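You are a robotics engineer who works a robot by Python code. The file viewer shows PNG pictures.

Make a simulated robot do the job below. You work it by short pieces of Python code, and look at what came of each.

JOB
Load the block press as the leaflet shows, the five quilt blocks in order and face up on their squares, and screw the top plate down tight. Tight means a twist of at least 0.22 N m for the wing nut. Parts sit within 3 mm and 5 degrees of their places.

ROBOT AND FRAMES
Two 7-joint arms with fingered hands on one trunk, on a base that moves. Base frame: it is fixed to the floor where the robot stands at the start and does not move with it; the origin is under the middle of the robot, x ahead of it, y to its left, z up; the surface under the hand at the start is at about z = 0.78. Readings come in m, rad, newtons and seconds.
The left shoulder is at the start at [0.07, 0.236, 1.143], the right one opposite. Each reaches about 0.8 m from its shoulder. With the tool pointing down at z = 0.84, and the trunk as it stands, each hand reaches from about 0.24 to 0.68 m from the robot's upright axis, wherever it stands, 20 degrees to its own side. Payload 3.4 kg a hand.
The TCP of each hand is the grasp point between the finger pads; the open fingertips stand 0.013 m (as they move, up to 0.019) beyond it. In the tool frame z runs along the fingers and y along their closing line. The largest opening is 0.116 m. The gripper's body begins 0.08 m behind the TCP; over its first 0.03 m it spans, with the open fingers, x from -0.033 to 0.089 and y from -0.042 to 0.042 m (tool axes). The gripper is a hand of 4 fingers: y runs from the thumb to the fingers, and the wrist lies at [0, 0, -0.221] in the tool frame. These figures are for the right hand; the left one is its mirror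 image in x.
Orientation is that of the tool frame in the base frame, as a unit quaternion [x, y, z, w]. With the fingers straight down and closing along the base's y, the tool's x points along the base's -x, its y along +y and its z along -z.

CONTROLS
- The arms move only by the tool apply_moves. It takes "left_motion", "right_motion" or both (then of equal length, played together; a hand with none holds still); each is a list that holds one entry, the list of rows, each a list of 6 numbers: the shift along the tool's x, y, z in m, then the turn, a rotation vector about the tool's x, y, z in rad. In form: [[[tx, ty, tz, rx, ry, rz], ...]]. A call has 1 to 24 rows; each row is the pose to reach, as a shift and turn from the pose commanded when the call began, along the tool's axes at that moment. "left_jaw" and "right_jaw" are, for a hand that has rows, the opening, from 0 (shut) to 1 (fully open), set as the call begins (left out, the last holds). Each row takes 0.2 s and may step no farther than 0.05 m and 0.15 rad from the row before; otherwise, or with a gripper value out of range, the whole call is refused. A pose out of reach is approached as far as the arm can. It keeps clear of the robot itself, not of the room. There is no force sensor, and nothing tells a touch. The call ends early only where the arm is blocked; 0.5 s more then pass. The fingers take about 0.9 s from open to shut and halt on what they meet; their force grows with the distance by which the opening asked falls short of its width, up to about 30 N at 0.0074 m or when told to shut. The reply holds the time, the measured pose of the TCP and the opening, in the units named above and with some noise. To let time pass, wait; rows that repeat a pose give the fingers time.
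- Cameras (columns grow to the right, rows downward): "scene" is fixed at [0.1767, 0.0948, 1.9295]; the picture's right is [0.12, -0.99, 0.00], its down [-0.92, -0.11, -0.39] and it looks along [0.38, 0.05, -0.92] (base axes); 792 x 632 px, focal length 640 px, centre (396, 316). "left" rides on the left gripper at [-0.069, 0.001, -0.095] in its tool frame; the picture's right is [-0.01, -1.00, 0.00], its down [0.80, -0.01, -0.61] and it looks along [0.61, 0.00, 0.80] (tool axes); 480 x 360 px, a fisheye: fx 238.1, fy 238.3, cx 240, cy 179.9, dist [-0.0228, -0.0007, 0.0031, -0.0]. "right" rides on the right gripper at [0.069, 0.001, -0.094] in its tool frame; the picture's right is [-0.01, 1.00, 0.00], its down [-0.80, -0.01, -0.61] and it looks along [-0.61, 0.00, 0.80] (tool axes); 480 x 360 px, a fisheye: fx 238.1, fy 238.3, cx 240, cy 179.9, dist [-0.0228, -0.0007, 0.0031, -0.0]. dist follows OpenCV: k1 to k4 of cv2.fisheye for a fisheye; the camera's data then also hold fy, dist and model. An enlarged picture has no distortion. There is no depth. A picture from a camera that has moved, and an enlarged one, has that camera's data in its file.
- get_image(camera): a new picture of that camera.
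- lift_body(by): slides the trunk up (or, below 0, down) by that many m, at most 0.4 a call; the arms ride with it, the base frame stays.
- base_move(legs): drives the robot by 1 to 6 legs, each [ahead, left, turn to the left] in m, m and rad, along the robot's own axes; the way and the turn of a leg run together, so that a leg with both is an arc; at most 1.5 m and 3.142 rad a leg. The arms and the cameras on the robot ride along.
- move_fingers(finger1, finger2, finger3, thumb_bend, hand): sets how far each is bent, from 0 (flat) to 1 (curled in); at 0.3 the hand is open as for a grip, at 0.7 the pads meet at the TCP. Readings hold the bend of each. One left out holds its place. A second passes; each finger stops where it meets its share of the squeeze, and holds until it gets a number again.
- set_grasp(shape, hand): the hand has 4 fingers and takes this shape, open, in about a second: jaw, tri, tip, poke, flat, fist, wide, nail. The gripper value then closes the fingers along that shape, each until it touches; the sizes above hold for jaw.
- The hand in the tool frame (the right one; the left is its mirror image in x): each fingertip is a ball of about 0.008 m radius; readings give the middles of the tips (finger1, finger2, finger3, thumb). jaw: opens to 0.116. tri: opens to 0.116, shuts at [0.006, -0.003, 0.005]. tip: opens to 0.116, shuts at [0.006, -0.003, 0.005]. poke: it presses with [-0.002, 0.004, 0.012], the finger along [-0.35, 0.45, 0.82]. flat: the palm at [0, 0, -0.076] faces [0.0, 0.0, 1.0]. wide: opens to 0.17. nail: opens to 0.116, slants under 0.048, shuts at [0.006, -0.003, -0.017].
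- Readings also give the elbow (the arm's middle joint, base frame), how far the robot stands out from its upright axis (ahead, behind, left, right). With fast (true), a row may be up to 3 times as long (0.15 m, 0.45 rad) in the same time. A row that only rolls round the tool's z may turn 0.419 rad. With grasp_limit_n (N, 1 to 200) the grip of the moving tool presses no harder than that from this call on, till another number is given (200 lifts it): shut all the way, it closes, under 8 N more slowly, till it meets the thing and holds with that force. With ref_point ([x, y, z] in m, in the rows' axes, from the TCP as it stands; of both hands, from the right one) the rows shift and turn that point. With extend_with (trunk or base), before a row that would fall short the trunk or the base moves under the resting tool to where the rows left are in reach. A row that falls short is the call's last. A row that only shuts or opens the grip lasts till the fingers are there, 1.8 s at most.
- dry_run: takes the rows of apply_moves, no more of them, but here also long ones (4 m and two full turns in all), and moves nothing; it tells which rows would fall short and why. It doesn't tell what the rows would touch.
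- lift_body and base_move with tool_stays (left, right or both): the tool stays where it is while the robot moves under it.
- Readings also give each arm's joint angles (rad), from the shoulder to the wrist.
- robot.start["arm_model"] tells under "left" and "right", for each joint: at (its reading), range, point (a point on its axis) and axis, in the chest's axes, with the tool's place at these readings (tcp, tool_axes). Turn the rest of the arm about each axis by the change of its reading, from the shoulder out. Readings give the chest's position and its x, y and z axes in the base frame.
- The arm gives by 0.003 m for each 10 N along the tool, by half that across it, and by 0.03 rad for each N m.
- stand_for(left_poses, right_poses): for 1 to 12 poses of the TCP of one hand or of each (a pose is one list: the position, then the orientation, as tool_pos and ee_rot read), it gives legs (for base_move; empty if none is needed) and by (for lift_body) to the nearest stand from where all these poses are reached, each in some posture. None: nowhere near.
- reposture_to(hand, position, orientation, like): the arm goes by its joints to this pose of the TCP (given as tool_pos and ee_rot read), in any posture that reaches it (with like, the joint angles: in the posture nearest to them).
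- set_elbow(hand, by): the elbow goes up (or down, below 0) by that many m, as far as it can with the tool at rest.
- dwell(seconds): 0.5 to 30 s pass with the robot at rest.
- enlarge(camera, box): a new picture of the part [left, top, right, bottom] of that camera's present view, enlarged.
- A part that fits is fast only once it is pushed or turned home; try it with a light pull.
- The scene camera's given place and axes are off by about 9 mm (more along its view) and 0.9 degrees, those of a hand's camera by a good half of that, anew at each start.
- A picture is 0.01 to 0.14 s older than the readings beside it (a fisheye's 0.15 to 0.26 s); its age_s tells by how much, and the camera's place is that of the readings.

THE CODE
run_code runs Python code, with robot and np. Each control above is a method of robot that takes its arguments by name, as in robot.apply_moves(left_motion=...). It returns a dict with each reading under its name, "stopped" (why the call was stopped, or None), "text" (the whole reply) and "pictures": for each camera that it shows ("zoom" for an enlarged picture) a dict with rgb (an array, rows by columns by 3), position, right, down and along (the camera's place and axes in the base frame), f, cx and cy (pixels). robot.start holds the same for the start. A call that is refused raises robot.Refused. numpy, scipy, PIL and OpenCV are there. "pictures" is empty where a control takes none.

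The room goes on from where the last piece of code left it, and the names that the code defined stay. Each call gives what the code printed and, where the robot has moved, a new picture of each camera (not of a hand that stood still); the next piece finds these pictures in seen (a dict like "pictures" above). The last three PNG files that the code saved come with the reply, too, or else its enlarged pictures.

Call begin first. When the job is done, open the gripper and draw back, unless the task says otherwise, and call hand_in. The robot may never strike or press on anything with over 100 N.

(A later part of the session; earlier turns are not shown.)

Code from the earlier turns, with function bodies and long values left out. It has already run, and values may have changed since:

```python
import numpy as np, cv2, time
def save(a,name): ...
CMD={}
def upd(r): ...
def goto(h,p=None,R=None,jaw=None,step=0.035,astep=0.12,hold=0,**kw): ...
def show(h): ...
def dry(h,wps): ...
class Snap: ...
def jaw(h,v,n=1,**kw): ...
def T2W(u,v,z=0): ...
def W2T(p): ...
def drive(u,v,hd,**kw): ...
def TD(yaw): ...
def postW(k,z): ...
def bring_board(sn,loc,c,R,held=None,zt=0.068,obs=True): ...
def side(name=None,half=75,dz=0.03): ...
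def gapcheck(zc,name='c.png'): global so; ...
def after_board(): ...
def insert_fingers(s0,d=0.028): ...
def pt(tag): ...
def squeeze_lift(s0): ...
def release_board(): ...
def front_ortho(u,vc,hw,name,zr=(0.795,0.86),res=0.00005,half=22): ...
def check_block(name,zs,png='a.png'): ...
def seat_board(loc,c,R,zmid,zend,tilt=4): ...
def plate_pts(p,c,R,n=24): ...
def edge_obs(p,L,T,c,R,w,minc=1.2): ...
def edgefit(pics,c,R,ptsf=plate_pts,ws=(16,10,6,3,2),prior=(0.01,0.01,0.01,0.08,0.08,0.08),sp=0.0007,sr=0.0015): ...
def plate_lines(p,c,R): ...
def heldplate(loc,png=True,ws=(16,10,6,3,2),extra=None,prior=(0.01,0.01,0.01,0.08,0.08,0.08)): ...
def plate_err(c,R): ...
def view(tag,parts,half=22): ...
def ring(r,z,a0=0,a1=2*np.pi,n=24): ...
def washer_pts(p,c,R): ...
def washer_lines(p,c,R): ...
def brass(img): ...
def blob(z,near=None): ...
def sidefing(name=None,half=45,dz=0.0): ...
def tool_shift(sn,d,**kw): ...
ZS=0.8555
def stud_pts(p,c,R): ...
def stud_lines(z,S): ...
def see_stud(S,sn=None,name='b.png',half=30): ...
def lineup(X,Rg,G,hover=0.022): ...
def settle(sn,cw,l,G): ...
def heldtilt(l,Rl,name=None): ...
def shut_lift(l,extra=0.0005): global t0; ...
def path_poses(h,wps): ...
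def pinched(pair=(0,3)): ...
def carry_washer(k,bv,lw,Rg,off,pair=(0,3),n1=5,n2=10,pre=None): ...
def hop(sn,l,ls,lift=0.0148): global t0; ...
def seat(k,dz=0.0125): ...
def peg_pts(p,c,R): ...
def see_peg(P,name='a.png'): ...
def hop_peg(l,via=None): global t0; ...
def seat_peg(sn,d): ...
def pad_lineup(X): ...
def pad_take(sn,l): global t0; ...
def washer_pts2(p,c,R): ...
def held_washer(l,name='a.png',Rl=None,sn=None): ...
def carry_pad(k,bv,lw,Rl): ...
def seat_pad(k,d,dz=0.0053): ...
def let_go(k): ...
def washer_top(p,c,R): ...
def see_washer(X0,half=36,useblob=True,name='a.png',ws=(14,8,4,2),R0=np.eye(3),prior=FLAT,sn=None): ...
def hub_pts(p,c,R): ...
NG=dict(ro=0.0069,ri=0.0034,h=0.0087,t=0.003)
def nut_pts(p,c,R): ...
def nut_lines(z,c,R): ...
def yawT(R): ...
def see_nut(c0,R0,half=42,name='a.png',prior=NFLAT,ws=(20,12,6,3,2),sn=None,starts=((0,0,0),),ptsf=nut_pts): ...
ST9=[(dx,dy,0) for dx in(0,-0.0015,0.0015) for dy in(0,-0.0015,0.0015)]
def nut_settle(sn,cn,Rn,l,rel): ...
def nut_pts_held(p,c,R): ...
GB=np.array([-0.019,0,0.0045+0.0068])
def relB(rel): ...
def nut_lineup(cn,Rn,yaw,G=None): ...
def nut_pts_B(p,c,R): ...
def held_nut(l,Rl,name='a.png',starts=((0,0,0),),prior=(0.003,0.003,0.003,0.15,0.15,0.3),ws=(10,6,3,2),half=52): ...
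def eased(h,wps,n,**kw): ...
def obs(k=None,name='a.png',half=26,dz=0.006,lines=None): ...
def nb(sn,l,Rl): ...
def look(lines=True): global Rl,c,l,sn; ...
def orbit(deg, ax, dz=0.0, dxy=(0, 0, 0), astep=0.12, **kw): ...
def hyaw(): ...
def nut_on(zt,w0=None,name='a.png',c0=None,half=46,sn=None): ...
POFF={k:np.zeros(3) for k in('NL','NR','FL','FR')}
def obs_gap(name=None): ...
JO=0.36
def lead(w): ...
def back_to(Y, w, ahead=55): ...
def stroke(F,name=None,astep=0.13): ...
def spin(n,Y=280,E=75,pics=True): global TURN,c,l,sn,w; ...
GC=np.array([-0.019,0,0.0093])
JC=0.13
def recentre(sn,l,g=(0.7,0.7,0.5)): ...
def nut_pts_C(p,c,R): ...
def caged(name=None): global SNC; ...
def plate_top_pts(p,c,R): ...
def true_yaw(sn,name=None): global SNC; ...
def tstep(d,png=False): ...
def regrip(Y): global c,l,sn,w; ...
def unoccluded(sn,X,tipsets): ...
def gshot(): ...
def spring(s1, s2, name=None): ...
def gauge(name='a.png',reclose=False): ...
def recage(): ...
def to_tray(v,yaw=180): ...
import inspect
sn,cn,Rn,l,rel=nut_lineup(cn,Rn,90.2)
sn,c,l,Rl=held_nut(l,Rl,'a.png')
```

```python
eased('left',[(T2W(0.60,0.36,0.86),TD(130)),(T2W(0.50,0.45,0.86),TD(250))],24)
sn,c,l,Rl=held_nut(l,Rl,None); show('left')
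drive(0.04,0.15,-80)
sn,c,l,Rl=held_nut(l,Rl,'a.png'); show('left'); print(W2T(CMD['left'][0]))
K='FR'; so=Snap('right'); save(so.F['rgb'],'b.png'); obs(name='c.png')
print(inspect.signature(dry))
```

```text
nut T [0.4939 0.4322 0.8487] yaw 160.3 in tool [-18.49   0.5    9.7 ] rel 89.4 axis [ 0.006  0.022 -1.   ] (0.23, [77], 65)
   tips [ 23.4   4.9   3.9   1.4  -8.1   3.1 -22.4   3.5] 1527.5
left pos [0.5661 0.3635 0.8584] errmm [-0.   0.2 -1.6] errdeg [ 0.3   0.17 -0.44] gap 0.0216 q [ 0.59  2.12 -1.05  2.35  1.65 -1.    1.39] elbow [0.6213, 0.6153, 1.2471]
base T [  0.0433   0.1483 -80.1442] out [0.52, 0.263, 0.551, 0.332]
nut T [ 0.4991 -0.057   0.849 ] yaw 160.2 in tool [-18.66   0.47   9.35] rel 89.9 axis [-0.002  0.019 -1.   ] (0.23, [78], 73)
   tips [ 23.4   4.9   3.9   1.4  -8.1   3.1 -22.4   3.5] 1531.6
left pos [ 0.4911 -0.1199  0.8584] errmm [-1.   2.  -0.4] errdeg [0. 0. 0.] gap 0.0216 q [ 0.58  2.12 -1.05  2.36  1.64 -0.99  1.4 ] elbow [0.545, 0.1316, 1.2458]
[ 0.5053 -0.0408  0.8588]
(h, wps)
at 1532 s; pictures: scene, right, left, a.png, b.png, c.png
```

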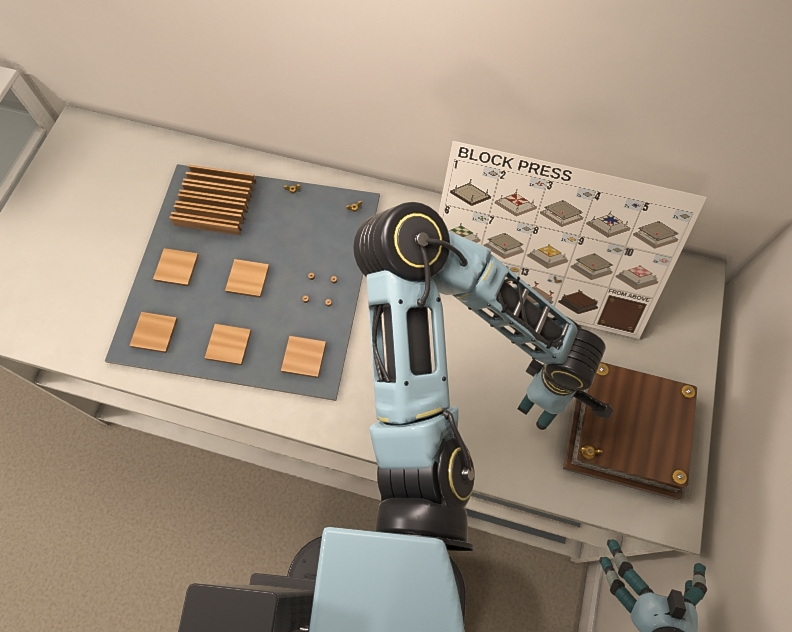

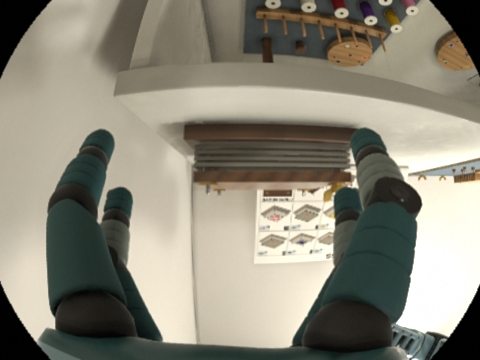

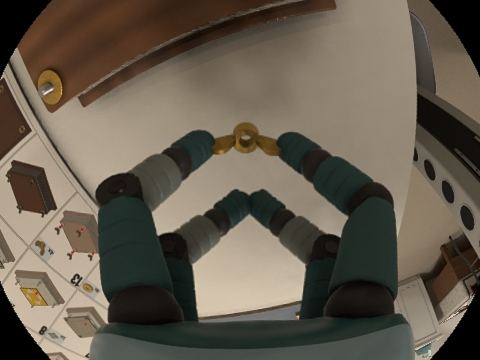

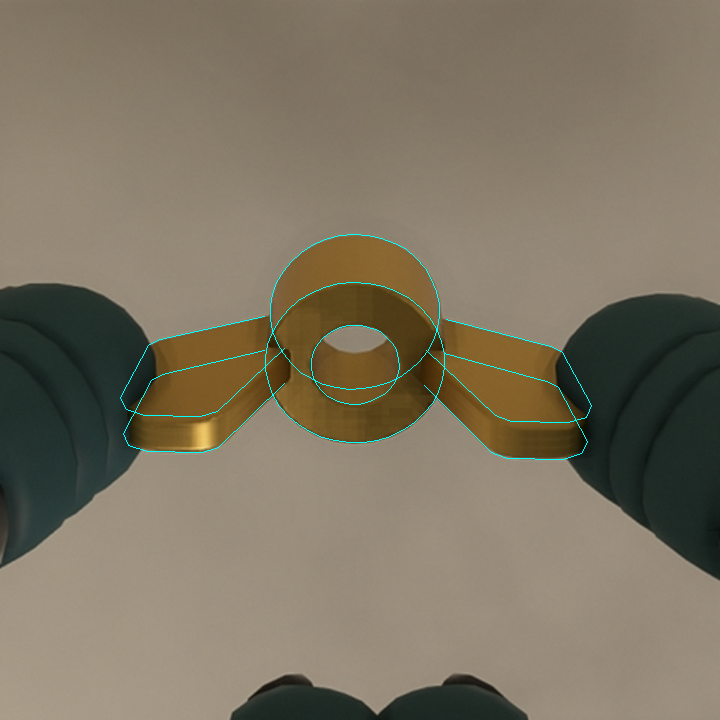

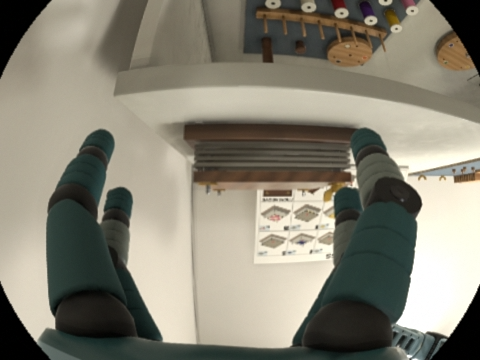

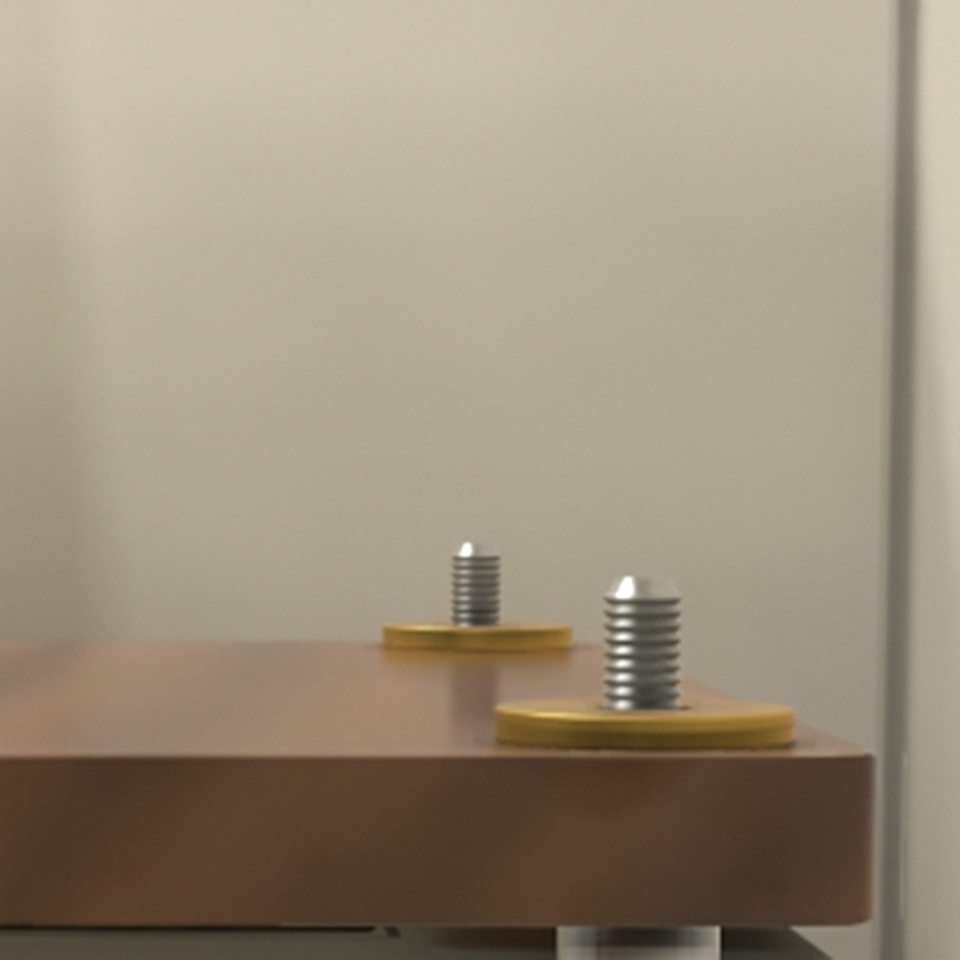

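```python
lb=l+Rl@[0,0,-NG['h']]; St=postW(K,ZS)
def pose_at(yaw,dz): 
    R_=TD(yaw); return (St+[0,0,dz]-R_@lb,R_)
up=(CMD['left'][0]+[0,0,0.045],CMD['left'][1])
print(dry('left',[up,pose_at(260,0.03),pose_at(260,0.0),pose_at(200,0),pose_at(140,0),pose_at(200,0),pose_at(270,0),pose_at(345,0)]))
print(W2T(St),lb)
```

```text
every row is in reach
left fingertips at the last pose, as now bent (base frame): [[0.551, -0.354, 0.869], [0.508, -0.355, 0.872], [0.503, -0.366, 0.871], [0.532, -0.395, 0.87]]
[ 0.5946 -0.2832  0.8555] [-0.0186  0.0003  0.018 ]
at 1532 s; pictures: scene
```

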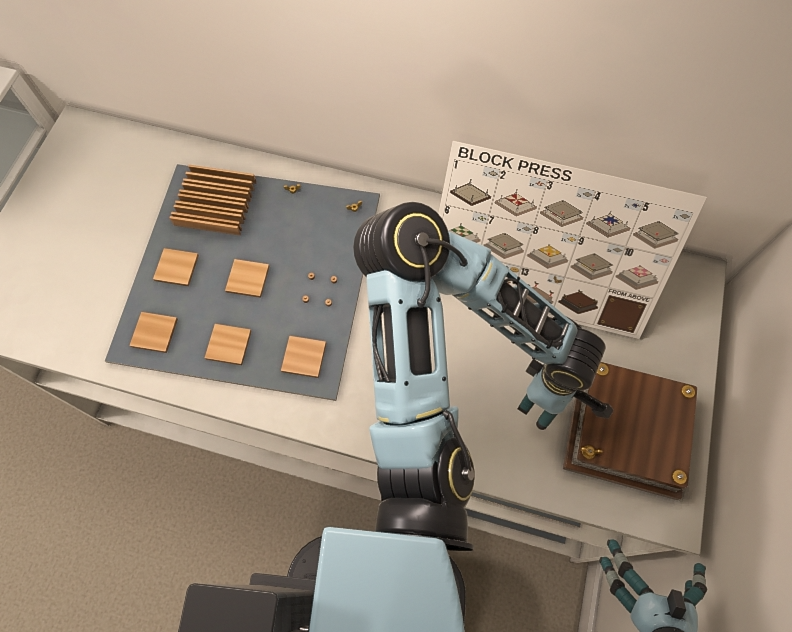

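```python
eased('left',[(CMD['left'][0]+[0,0,0.05],CMD['left'][1]),pose_at(260,0.035)],20)
sn,c,l,Rl=held_nut(l,Rl,None); lb=l+Rl@[0,0,-NG['h']]
goto('left',*pose_at(260,0.012),step=0.008); show('left')
look()
```

```text
nut T [ 0.5948 -0.2811  0.8996] yaw 169.4 in tool [-18.4    0.13   9.41] rel -89.7 axis [ 0.001 -0.002 -1.   ] (0.19, [71], 63)
   tips [ 23.1   3.4   3.9   1.4  -8.1   3.1 -22.4   3.5] 1537.2
left pos [ 0.5467 -0.3584  0.8861] errmm [-0.2 -0.2  0.5] errdeg [-0.07  0.09 -0.33] gap 0.0216 q [ 0.86  1.04 -0.59  1.3   1.14 -1.78  1.26] elbow [0.5309, -0.0566, 1.055]
nut T [ 0.5948 -0.2834  0.8764] yaw 169.6 in tool [-18.45   0.17   9.25] rel -89.8 axis [ 0.001  0.001 -1.   ] (0.31, [72], 60)
   tips [ 23.1   3.4   3.9   1.4  -8.1   3.1 -22.4   3.5] 1538.8
bottom - stud [ 0.19 -0.2  12.22]
at 1539 s; pictures: scene, left, b.png, a.png
```

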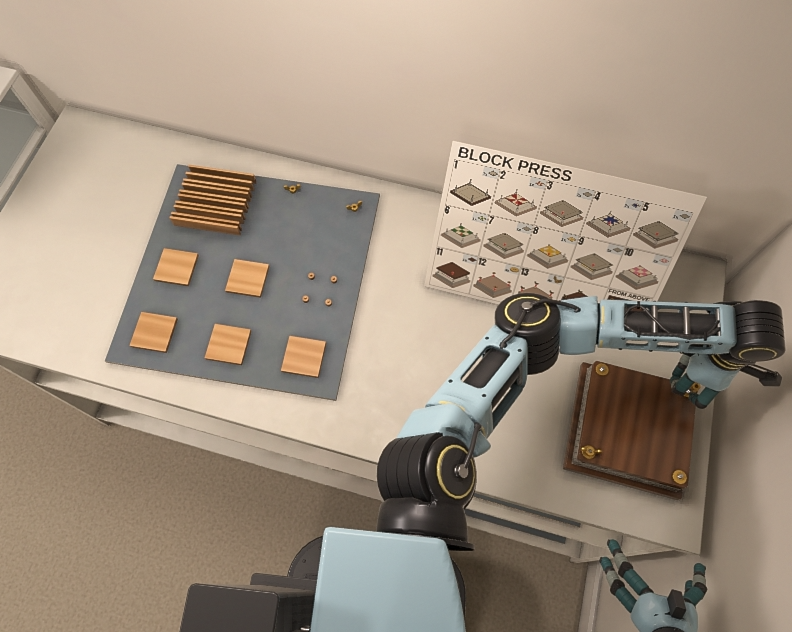

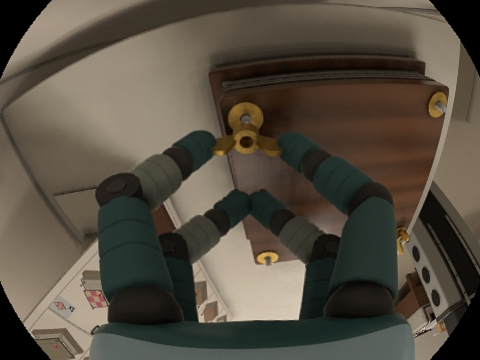

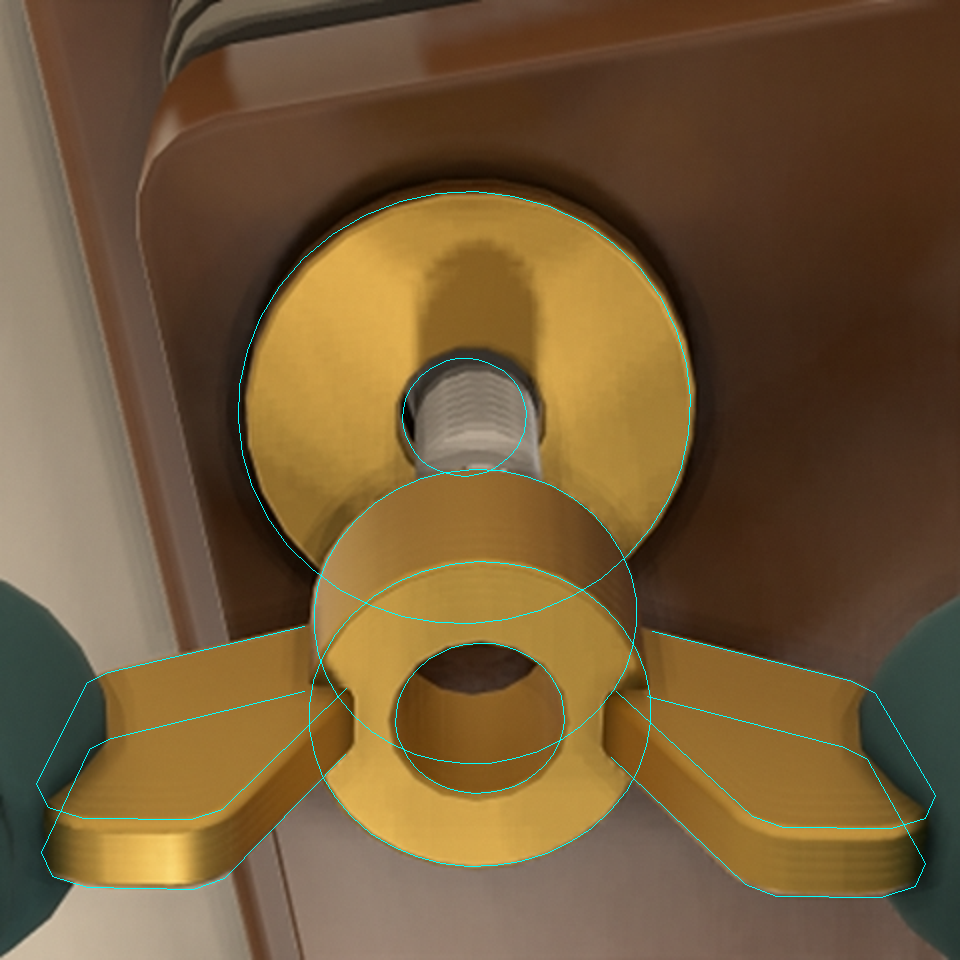

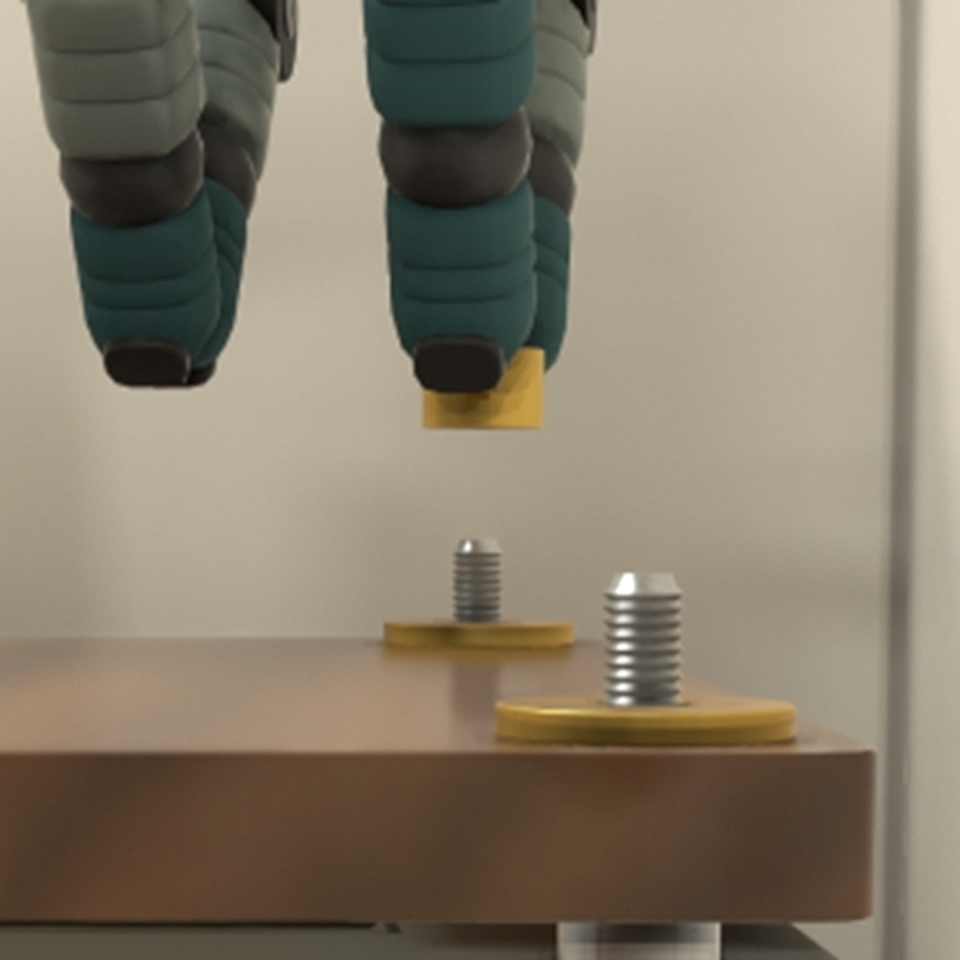

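```python
goto('left',CMD['left'][0]+T2W(-0.0005,0.0007,-0.010),step=0.004); show('left'); look()
```

```text
left pos [ 0.5458 -0.3563  0.8763] errmm [-0.7  1.1  0.7] errdeg [-0.07  0.09 -0.33] gap 0.0216 q [ 0.83  1.04 -0.59  1.31  1.14 -1.76  1.27] elbow [0.5327, -0.0522, 1.0548]
nut T [ 0.5939 -0.2817  0.867 ] yaw 169.7 in tool [-18.72   0.25   8.79] rel -90.0 axis [-0.005  0.006 -1.   ] (0.35, [70], 55)
   tips [ 23.1   3.4   3.9   1.4  -8.1   3.1 -22.4   3.5] 1540.2
bottom - stud [-0.7   1.54  2.8 ]
at 1540 s; pictures: scene, left, b.png, a.png
```

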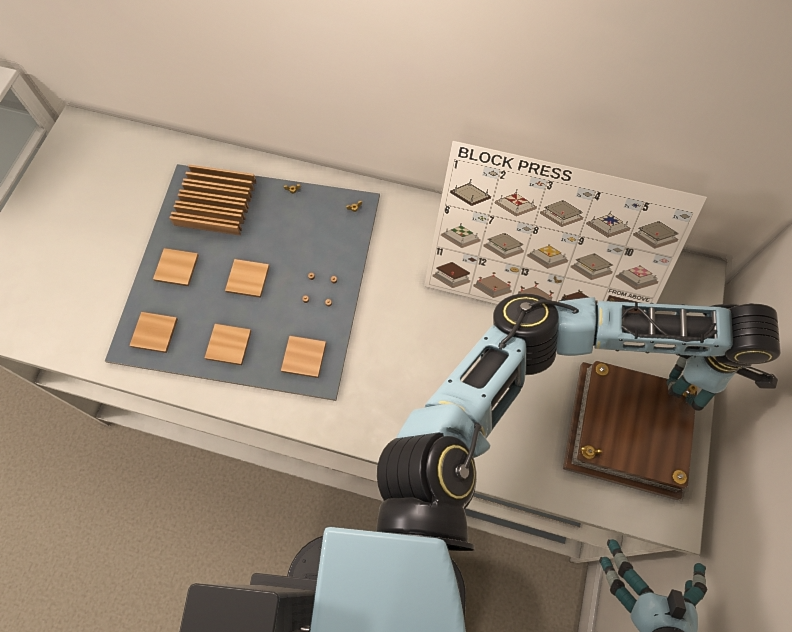

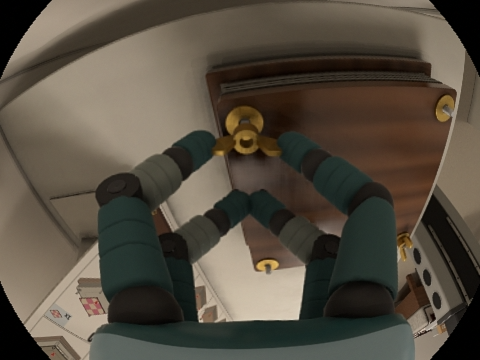

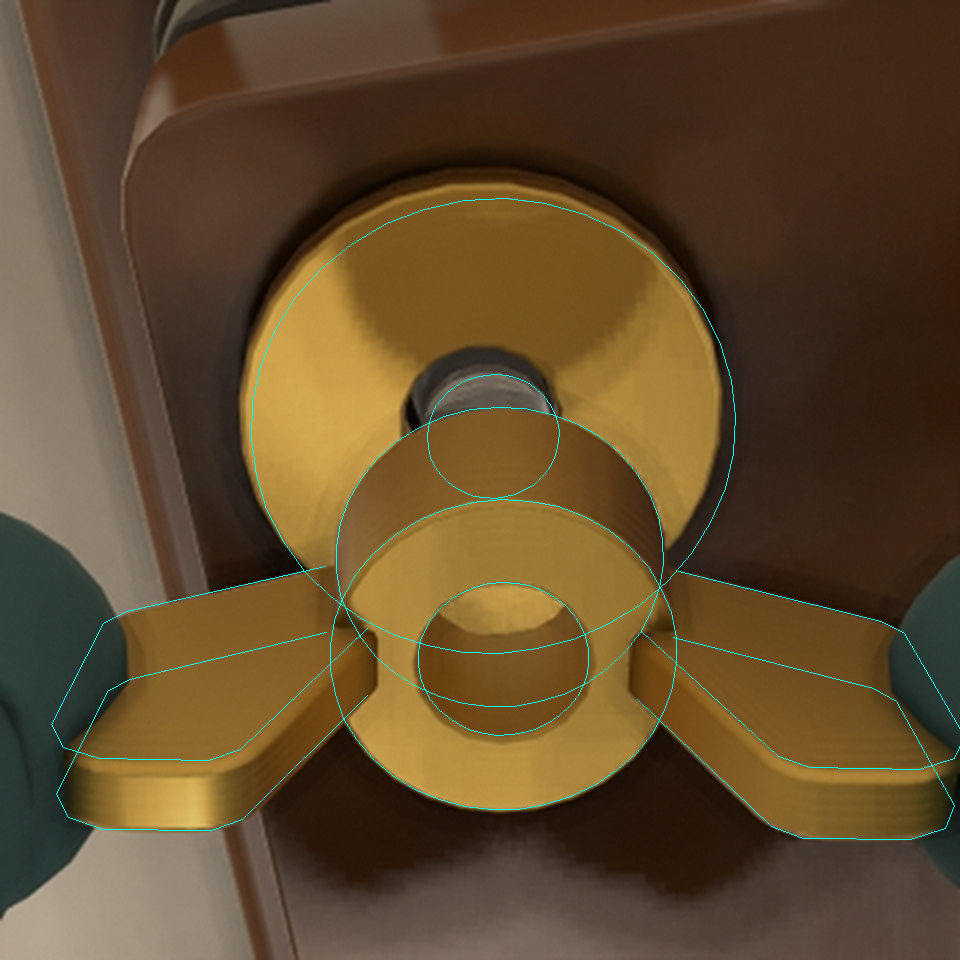

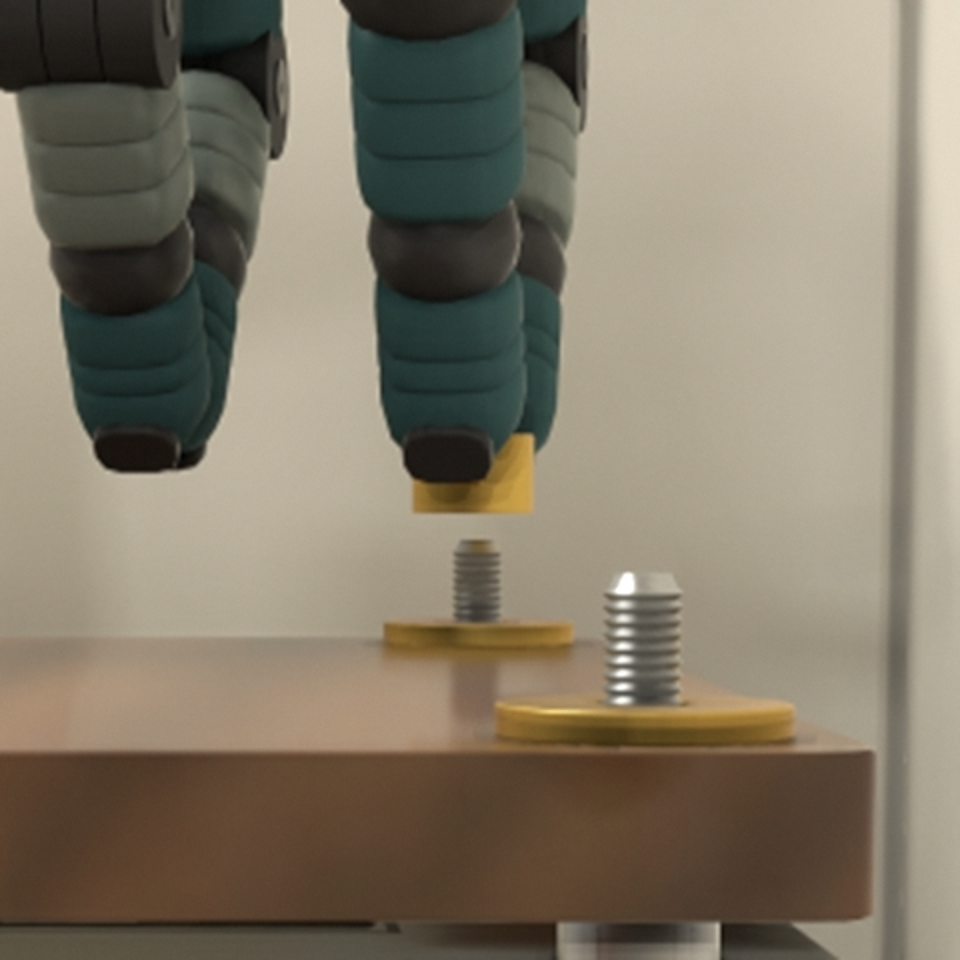

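```python
goto('left',CMD['left'][0]+T2W(0.0001,-0.0003,-0.002),step=0.002)
o1=obs(name=None,half=20)['rgb'][::-1,::-1]
goto('left',CMD['left'][0]+T2W(0,0,-0.003),step=0.001); show('left'); look()
o2=obs(name=None,half=20)['rgb'][::-1,::-1]
save(cv2.resize(np.hstack([o1[140:380,120:360],o2[140:380,120:360]]),None,fx=3,fy=3,interpolation=cv2.INTER_CUBIC),'a.png')
```

```text
left pos [ 0.5461 -0.3568  0.8726] errmm [-0.5  0.9  2. ] errdeg [-0.16  0.03 -0.33] gap 0.0216 q [ 0.83  1.04 -0.59  1.31  1.14 -1.75  1.27] elbow [0.5314, -0.0514, 1.052]
nut T [ 0.5952 -0.2824  0.8618] yaw 169.9 in tool [-18.79   0.29   8.77] rel 89.8 axis [ 0.008  0.014 -1.   ] (0.27, [73], 62)
   tips [ 23.1   3.4   3.9   1.4  -8.1   3.1 -22.4   3.5] 1542.2
bottom - stud [ 0.45  0.8  -2.36]
at 1542 s; pictures: scene, left, b.png, a.png
```

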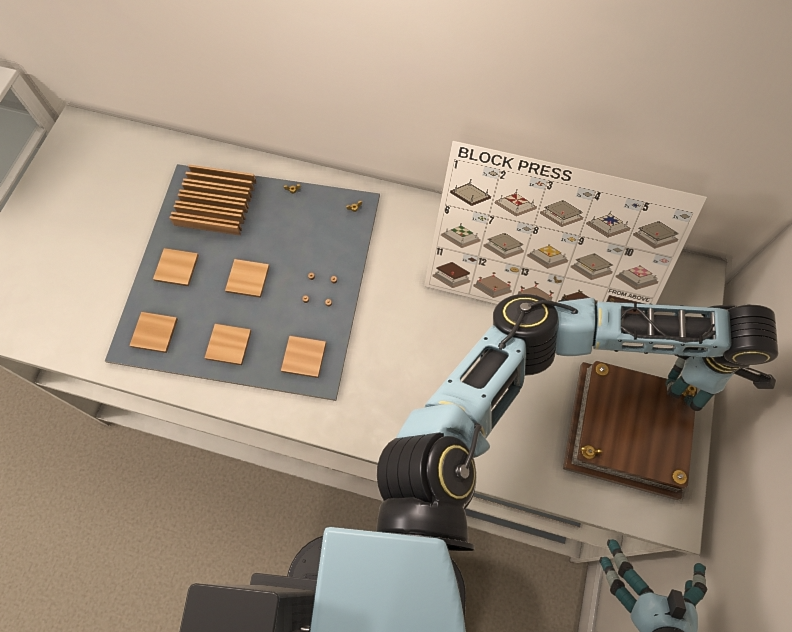

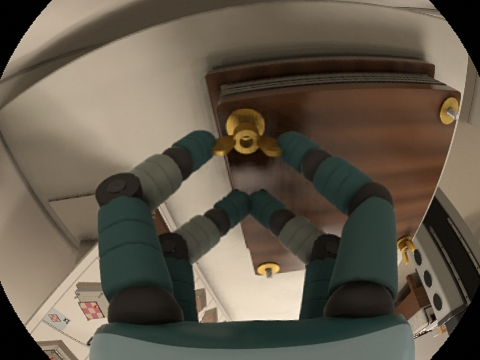

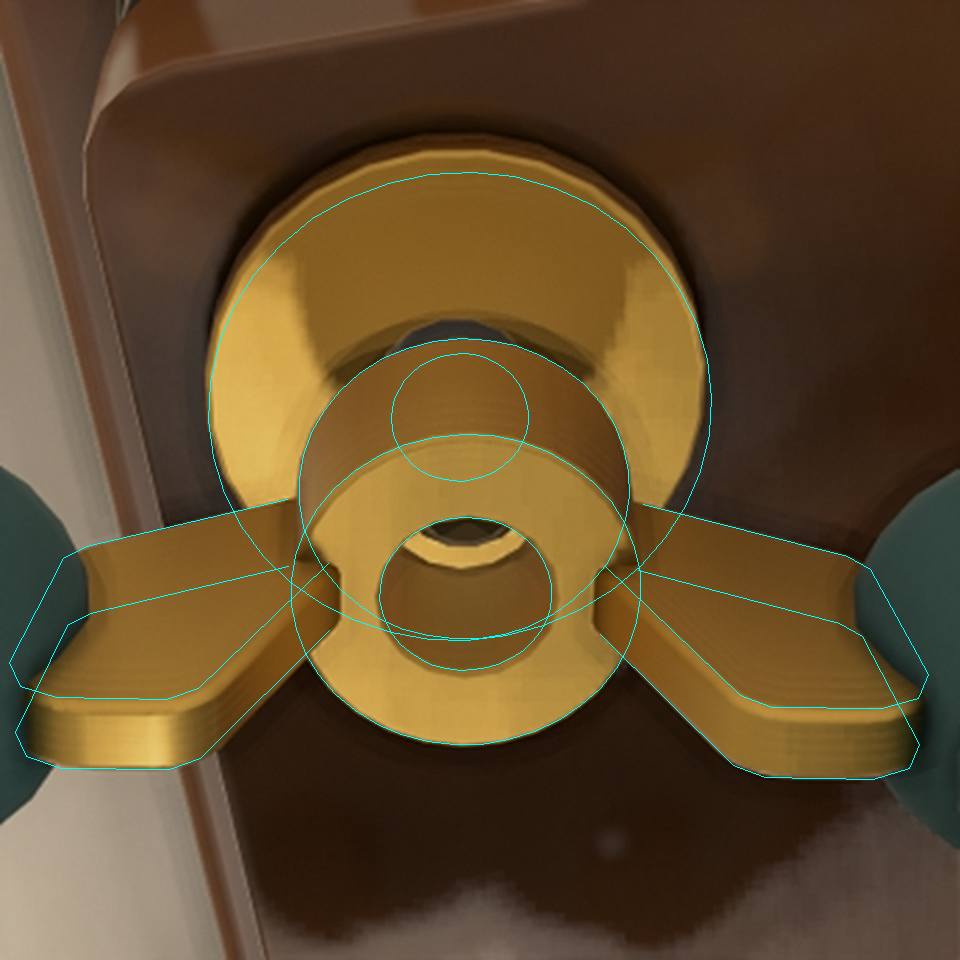

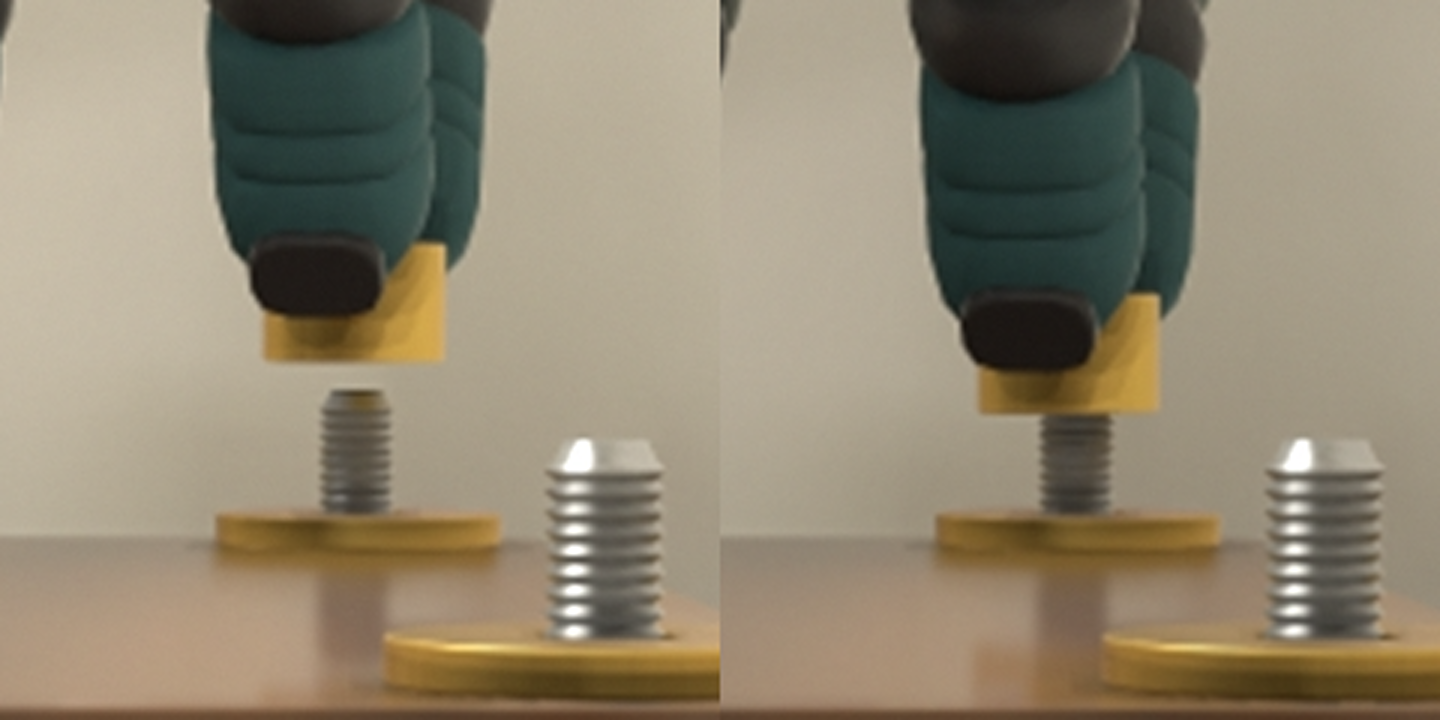

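```python
def sideshot(): return obs(name=None,half=20)['rgb'][::-1,::-1][140:380,120:360]
out=[]
for d in ((0,-0.0003,-0.0015),(0,0,-0.0012),(0,0,-0.001)):
    goto('left',CMD['left'][0]+T2W(*d),step=0.001); show('left'); sn,c,l,Rl=held_nut(l,Rl,None); out.append(sideshot())
save(cv2.resize(np.hstack(out),None,fx=2.5,fy=2.5,interpolation=cv2.INTER_CUBIC),'a.png')
```

```text
left pos [ 0.5465 -0.3574  0.8709] errmm [-0.   0.6  1.8] errdeg [-0.07  0.09 -0.33] gap 0.0216 q [ 0.82  1.03 -0.59  1.3   1.14 -1.75  1.26] elbow [0.5309, -0.0512, 1.0492]
nut T [ 0.5945 -0.2828  0.8615] yaw 169.8 in tool [-18.74   0.25   8.64] rel 89.8 axis [-0.004  0.012 -1.   ] (0.28, [75], 62)
   tips [ 23.1   3.4   3.9   1.4  -8.1   3.1 -22.4   3.5] 1543.3
left pos [ 0.5468 -0.3582  0.868 ] errmm [ 0.3 -0.2  0.1] errdeg [-0.07  0.09 -0.33] gap 0.0216 q [ 0.82  1.03 -0.59  1.3   1.14 -1.75  1.26] elbow [0.5316, -0.0534, 1.0485]
nut T [ 0.5941 -0.2832  0.8585] yaw 169.7 in tool [-18.59   0.12   9.11] rel -90.0 axis [ 0.001  0.    -1.   ] (0.27, [76], 65)
   tips [ 23.1   3.4   3.9   1.4  -8.1   3.1 -22.4   3.5] 1544.4
left pos [ 0.5468 -0.3584  0.8677] errmm [ 0.3 -0.4  0.8] errdeg [-0.07  0.09 -0.33] gap 0.0216 q [ 0.82  1.03 -0.59  1.3   1.14 -1.74  1.26] elbow [0.5284, -0.0518, 1.0499]
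nut T [ 0.5944 -0.2831  0.8592] yaw 169.9 in tool [-18.51   0.1    8.36] rel 89.8 axis [-0.006  0.01  -1.   ] (0.26, [76], 60)
   tips [ 21.6   3.8   3.9   1.4  -8.1   3.1 -22.4   3.5] 1545.3
at 1545 s; pictures: scene, left, a.png
```

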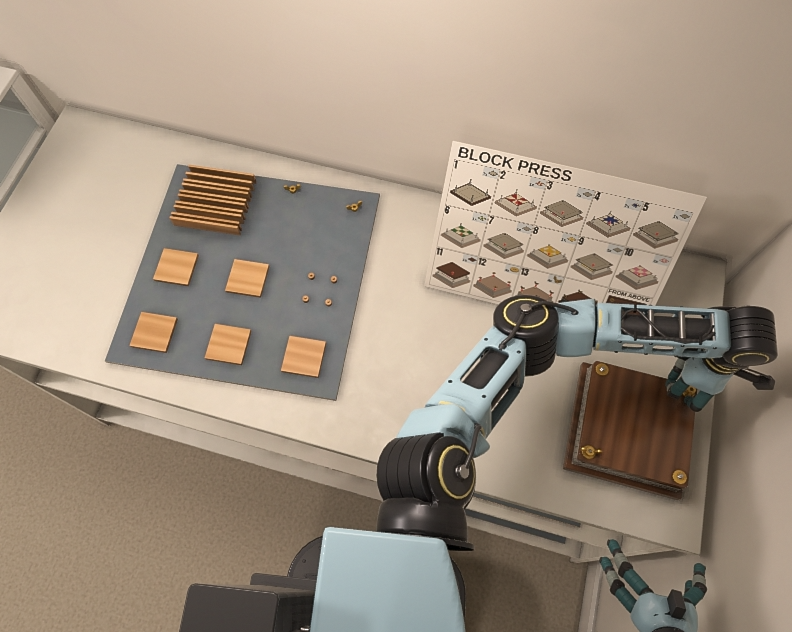

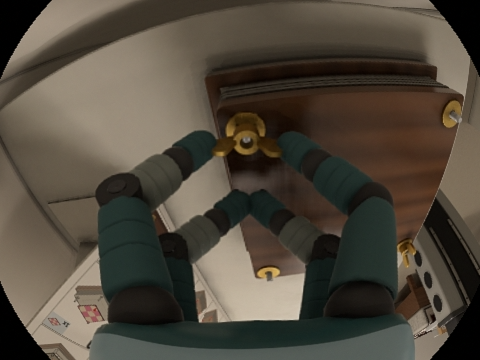

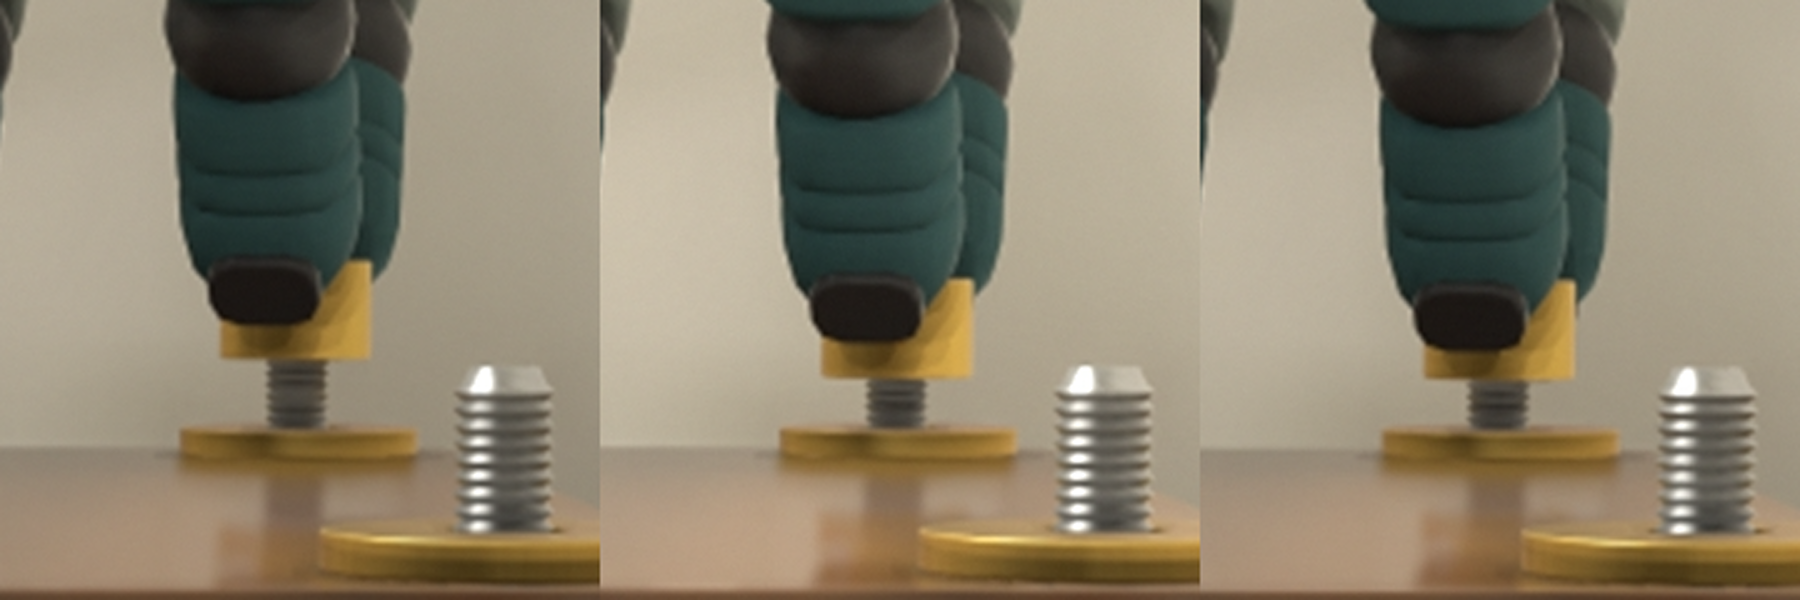

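```python
w0=(yawT(sn.Rt@Rl))%180
orbit(60,l,dz=-0.0002,astep=0.08); o1=sideshot()
sn,c,l,Rl=held_nut(l,Rl,None)
jaw('left',0.36,1,grasp_limit_n=200); o2=sideshot()
sn,c,w,l=nut_on(0.859,name='b.png'); TURN=(w0-w)%180; print(w0,w,TURN); show('left')
save(cv2.resize(np.hstack([o1,o2]),None,fx=3,fy=3,interpolation=cv2.INTER_CUBIC),'a.png')
```

```text
nut T [ 0.5941 -0.2837  0.8594] yaw 112.1 in tool [-18.93   0.38   7.73] rel 87.8 axis [ 0.002  0.014 -1.   ] (0.33, [79], 73)
   tips [ 23.2   4.4   3.9   1.4  -8.1   3.1 -22.4   3.5] 1549.4
nut T [ 0.5943 -0.283   0.8595] yaw 111.8 in tool [-19.68   0.62   7.69] rel 88.1 axis [ 0.002  0.003 -1.   ] (0.4, [97], 89)
169.87923226089742 111.8468425250186 58.03238973587882
left pos [ 0.5593 -0.3714  0.8673] errmm [0.6 0.6 0.6] errdeg [-0.22 -0.14 -0.03] gap 0.0437 q [ 0.92  1.01 -0.68  1.18  1.14 -1.72  0.16] elbow [0.5225, -0.0646, 1.0534]
at 1551 s; pictures: scene, left, b.png, a.png
```

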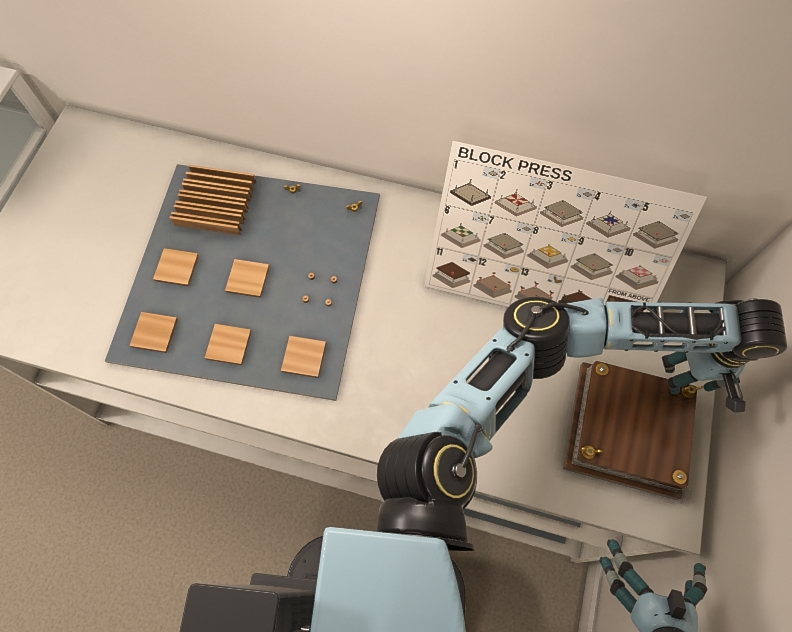

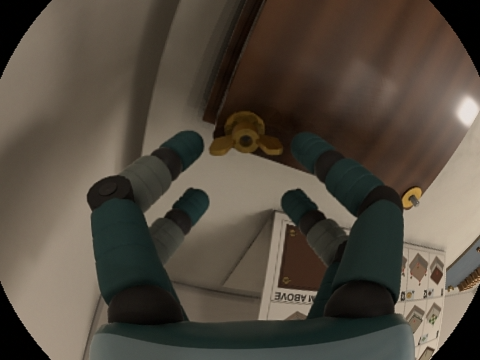

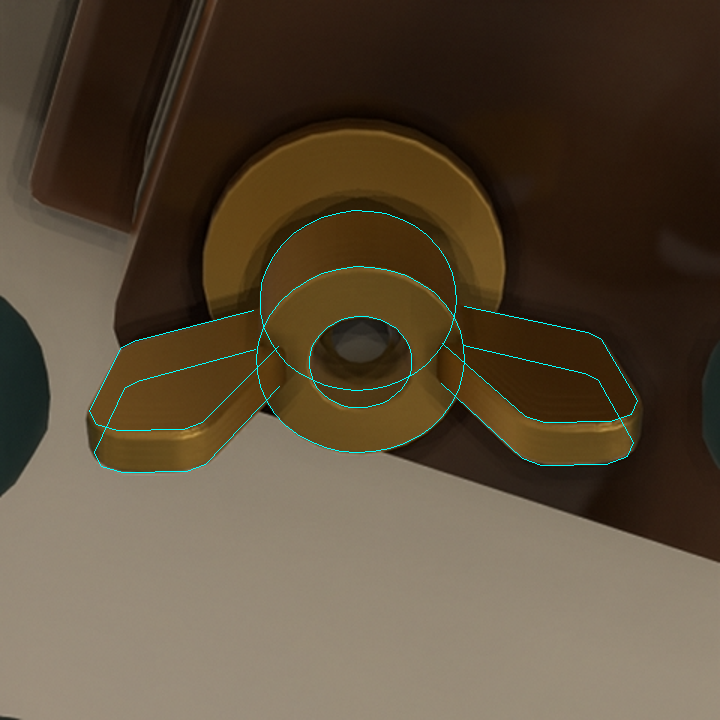

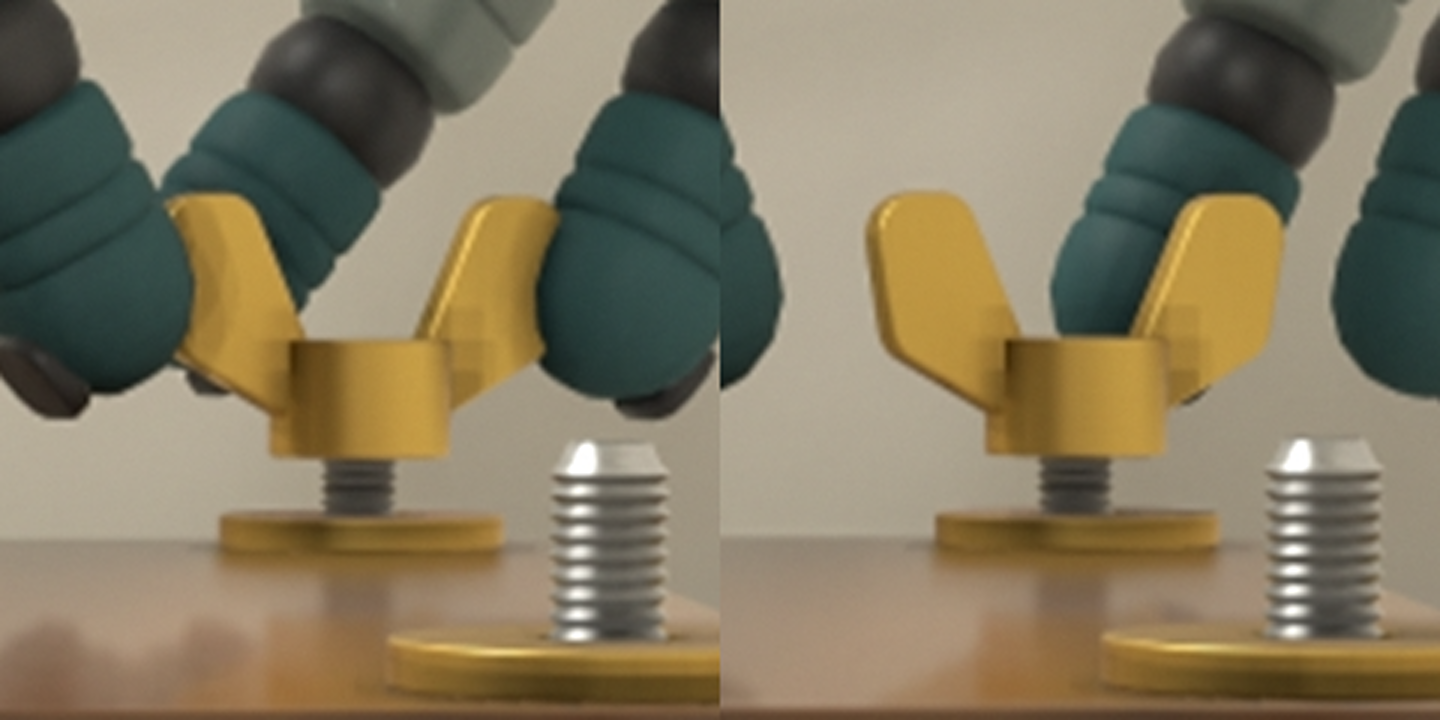

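```python
spin(2,349,140); show('left')
```

```text
nut T [ 0.5936 -0.2826  0.8597] yaw 111.8 in tool [-18.44   0.07   8.45] rel -34.9 axis [-0.003  0.002 -1.   ] (0.32, [86], 74)
nut T [ 0.5939 -0.2824  0.859 ] yaw 17.4 in tool [-19.08  -0.14   7.74] rel -57.2 axis [ 0.    -0.001 -1.   ] (0.34, [93], 85)
 stroke 0 advance 94.3 lead 32.6 total 152
nut T [ 0.5938 -0.2836  0.8589] yaw 17.4 in tool [-19.37  -0.62   7.79] rel -35.3 axis [-0.    -0.002 -1.   ] (0.22, [86], 76)
nut T [ 0.5946 -0.2837  0.8584] yaw 17.1 in tool [-19.44  -0.67   8.49] rel -57.2 axis [ 0.003  0.003 -1.   ] (0.33, [94], 84)
 stroke 1 advance 180.4 lead 32.9 total 333
left pos [ 0.5531 -0.3908  0.8665] errmm [ 0.5 -0.7 -0.6] errdeg [-0.36  0.04 -0.14] gap 0.0422 q [ 1.03  0.95 -0.79  1.07  1.15 -1.69 -0.9 ] elbow [0.5143, -0.0869, 1.0646]
at 1579 s; pictures: scene, left, a.png
```

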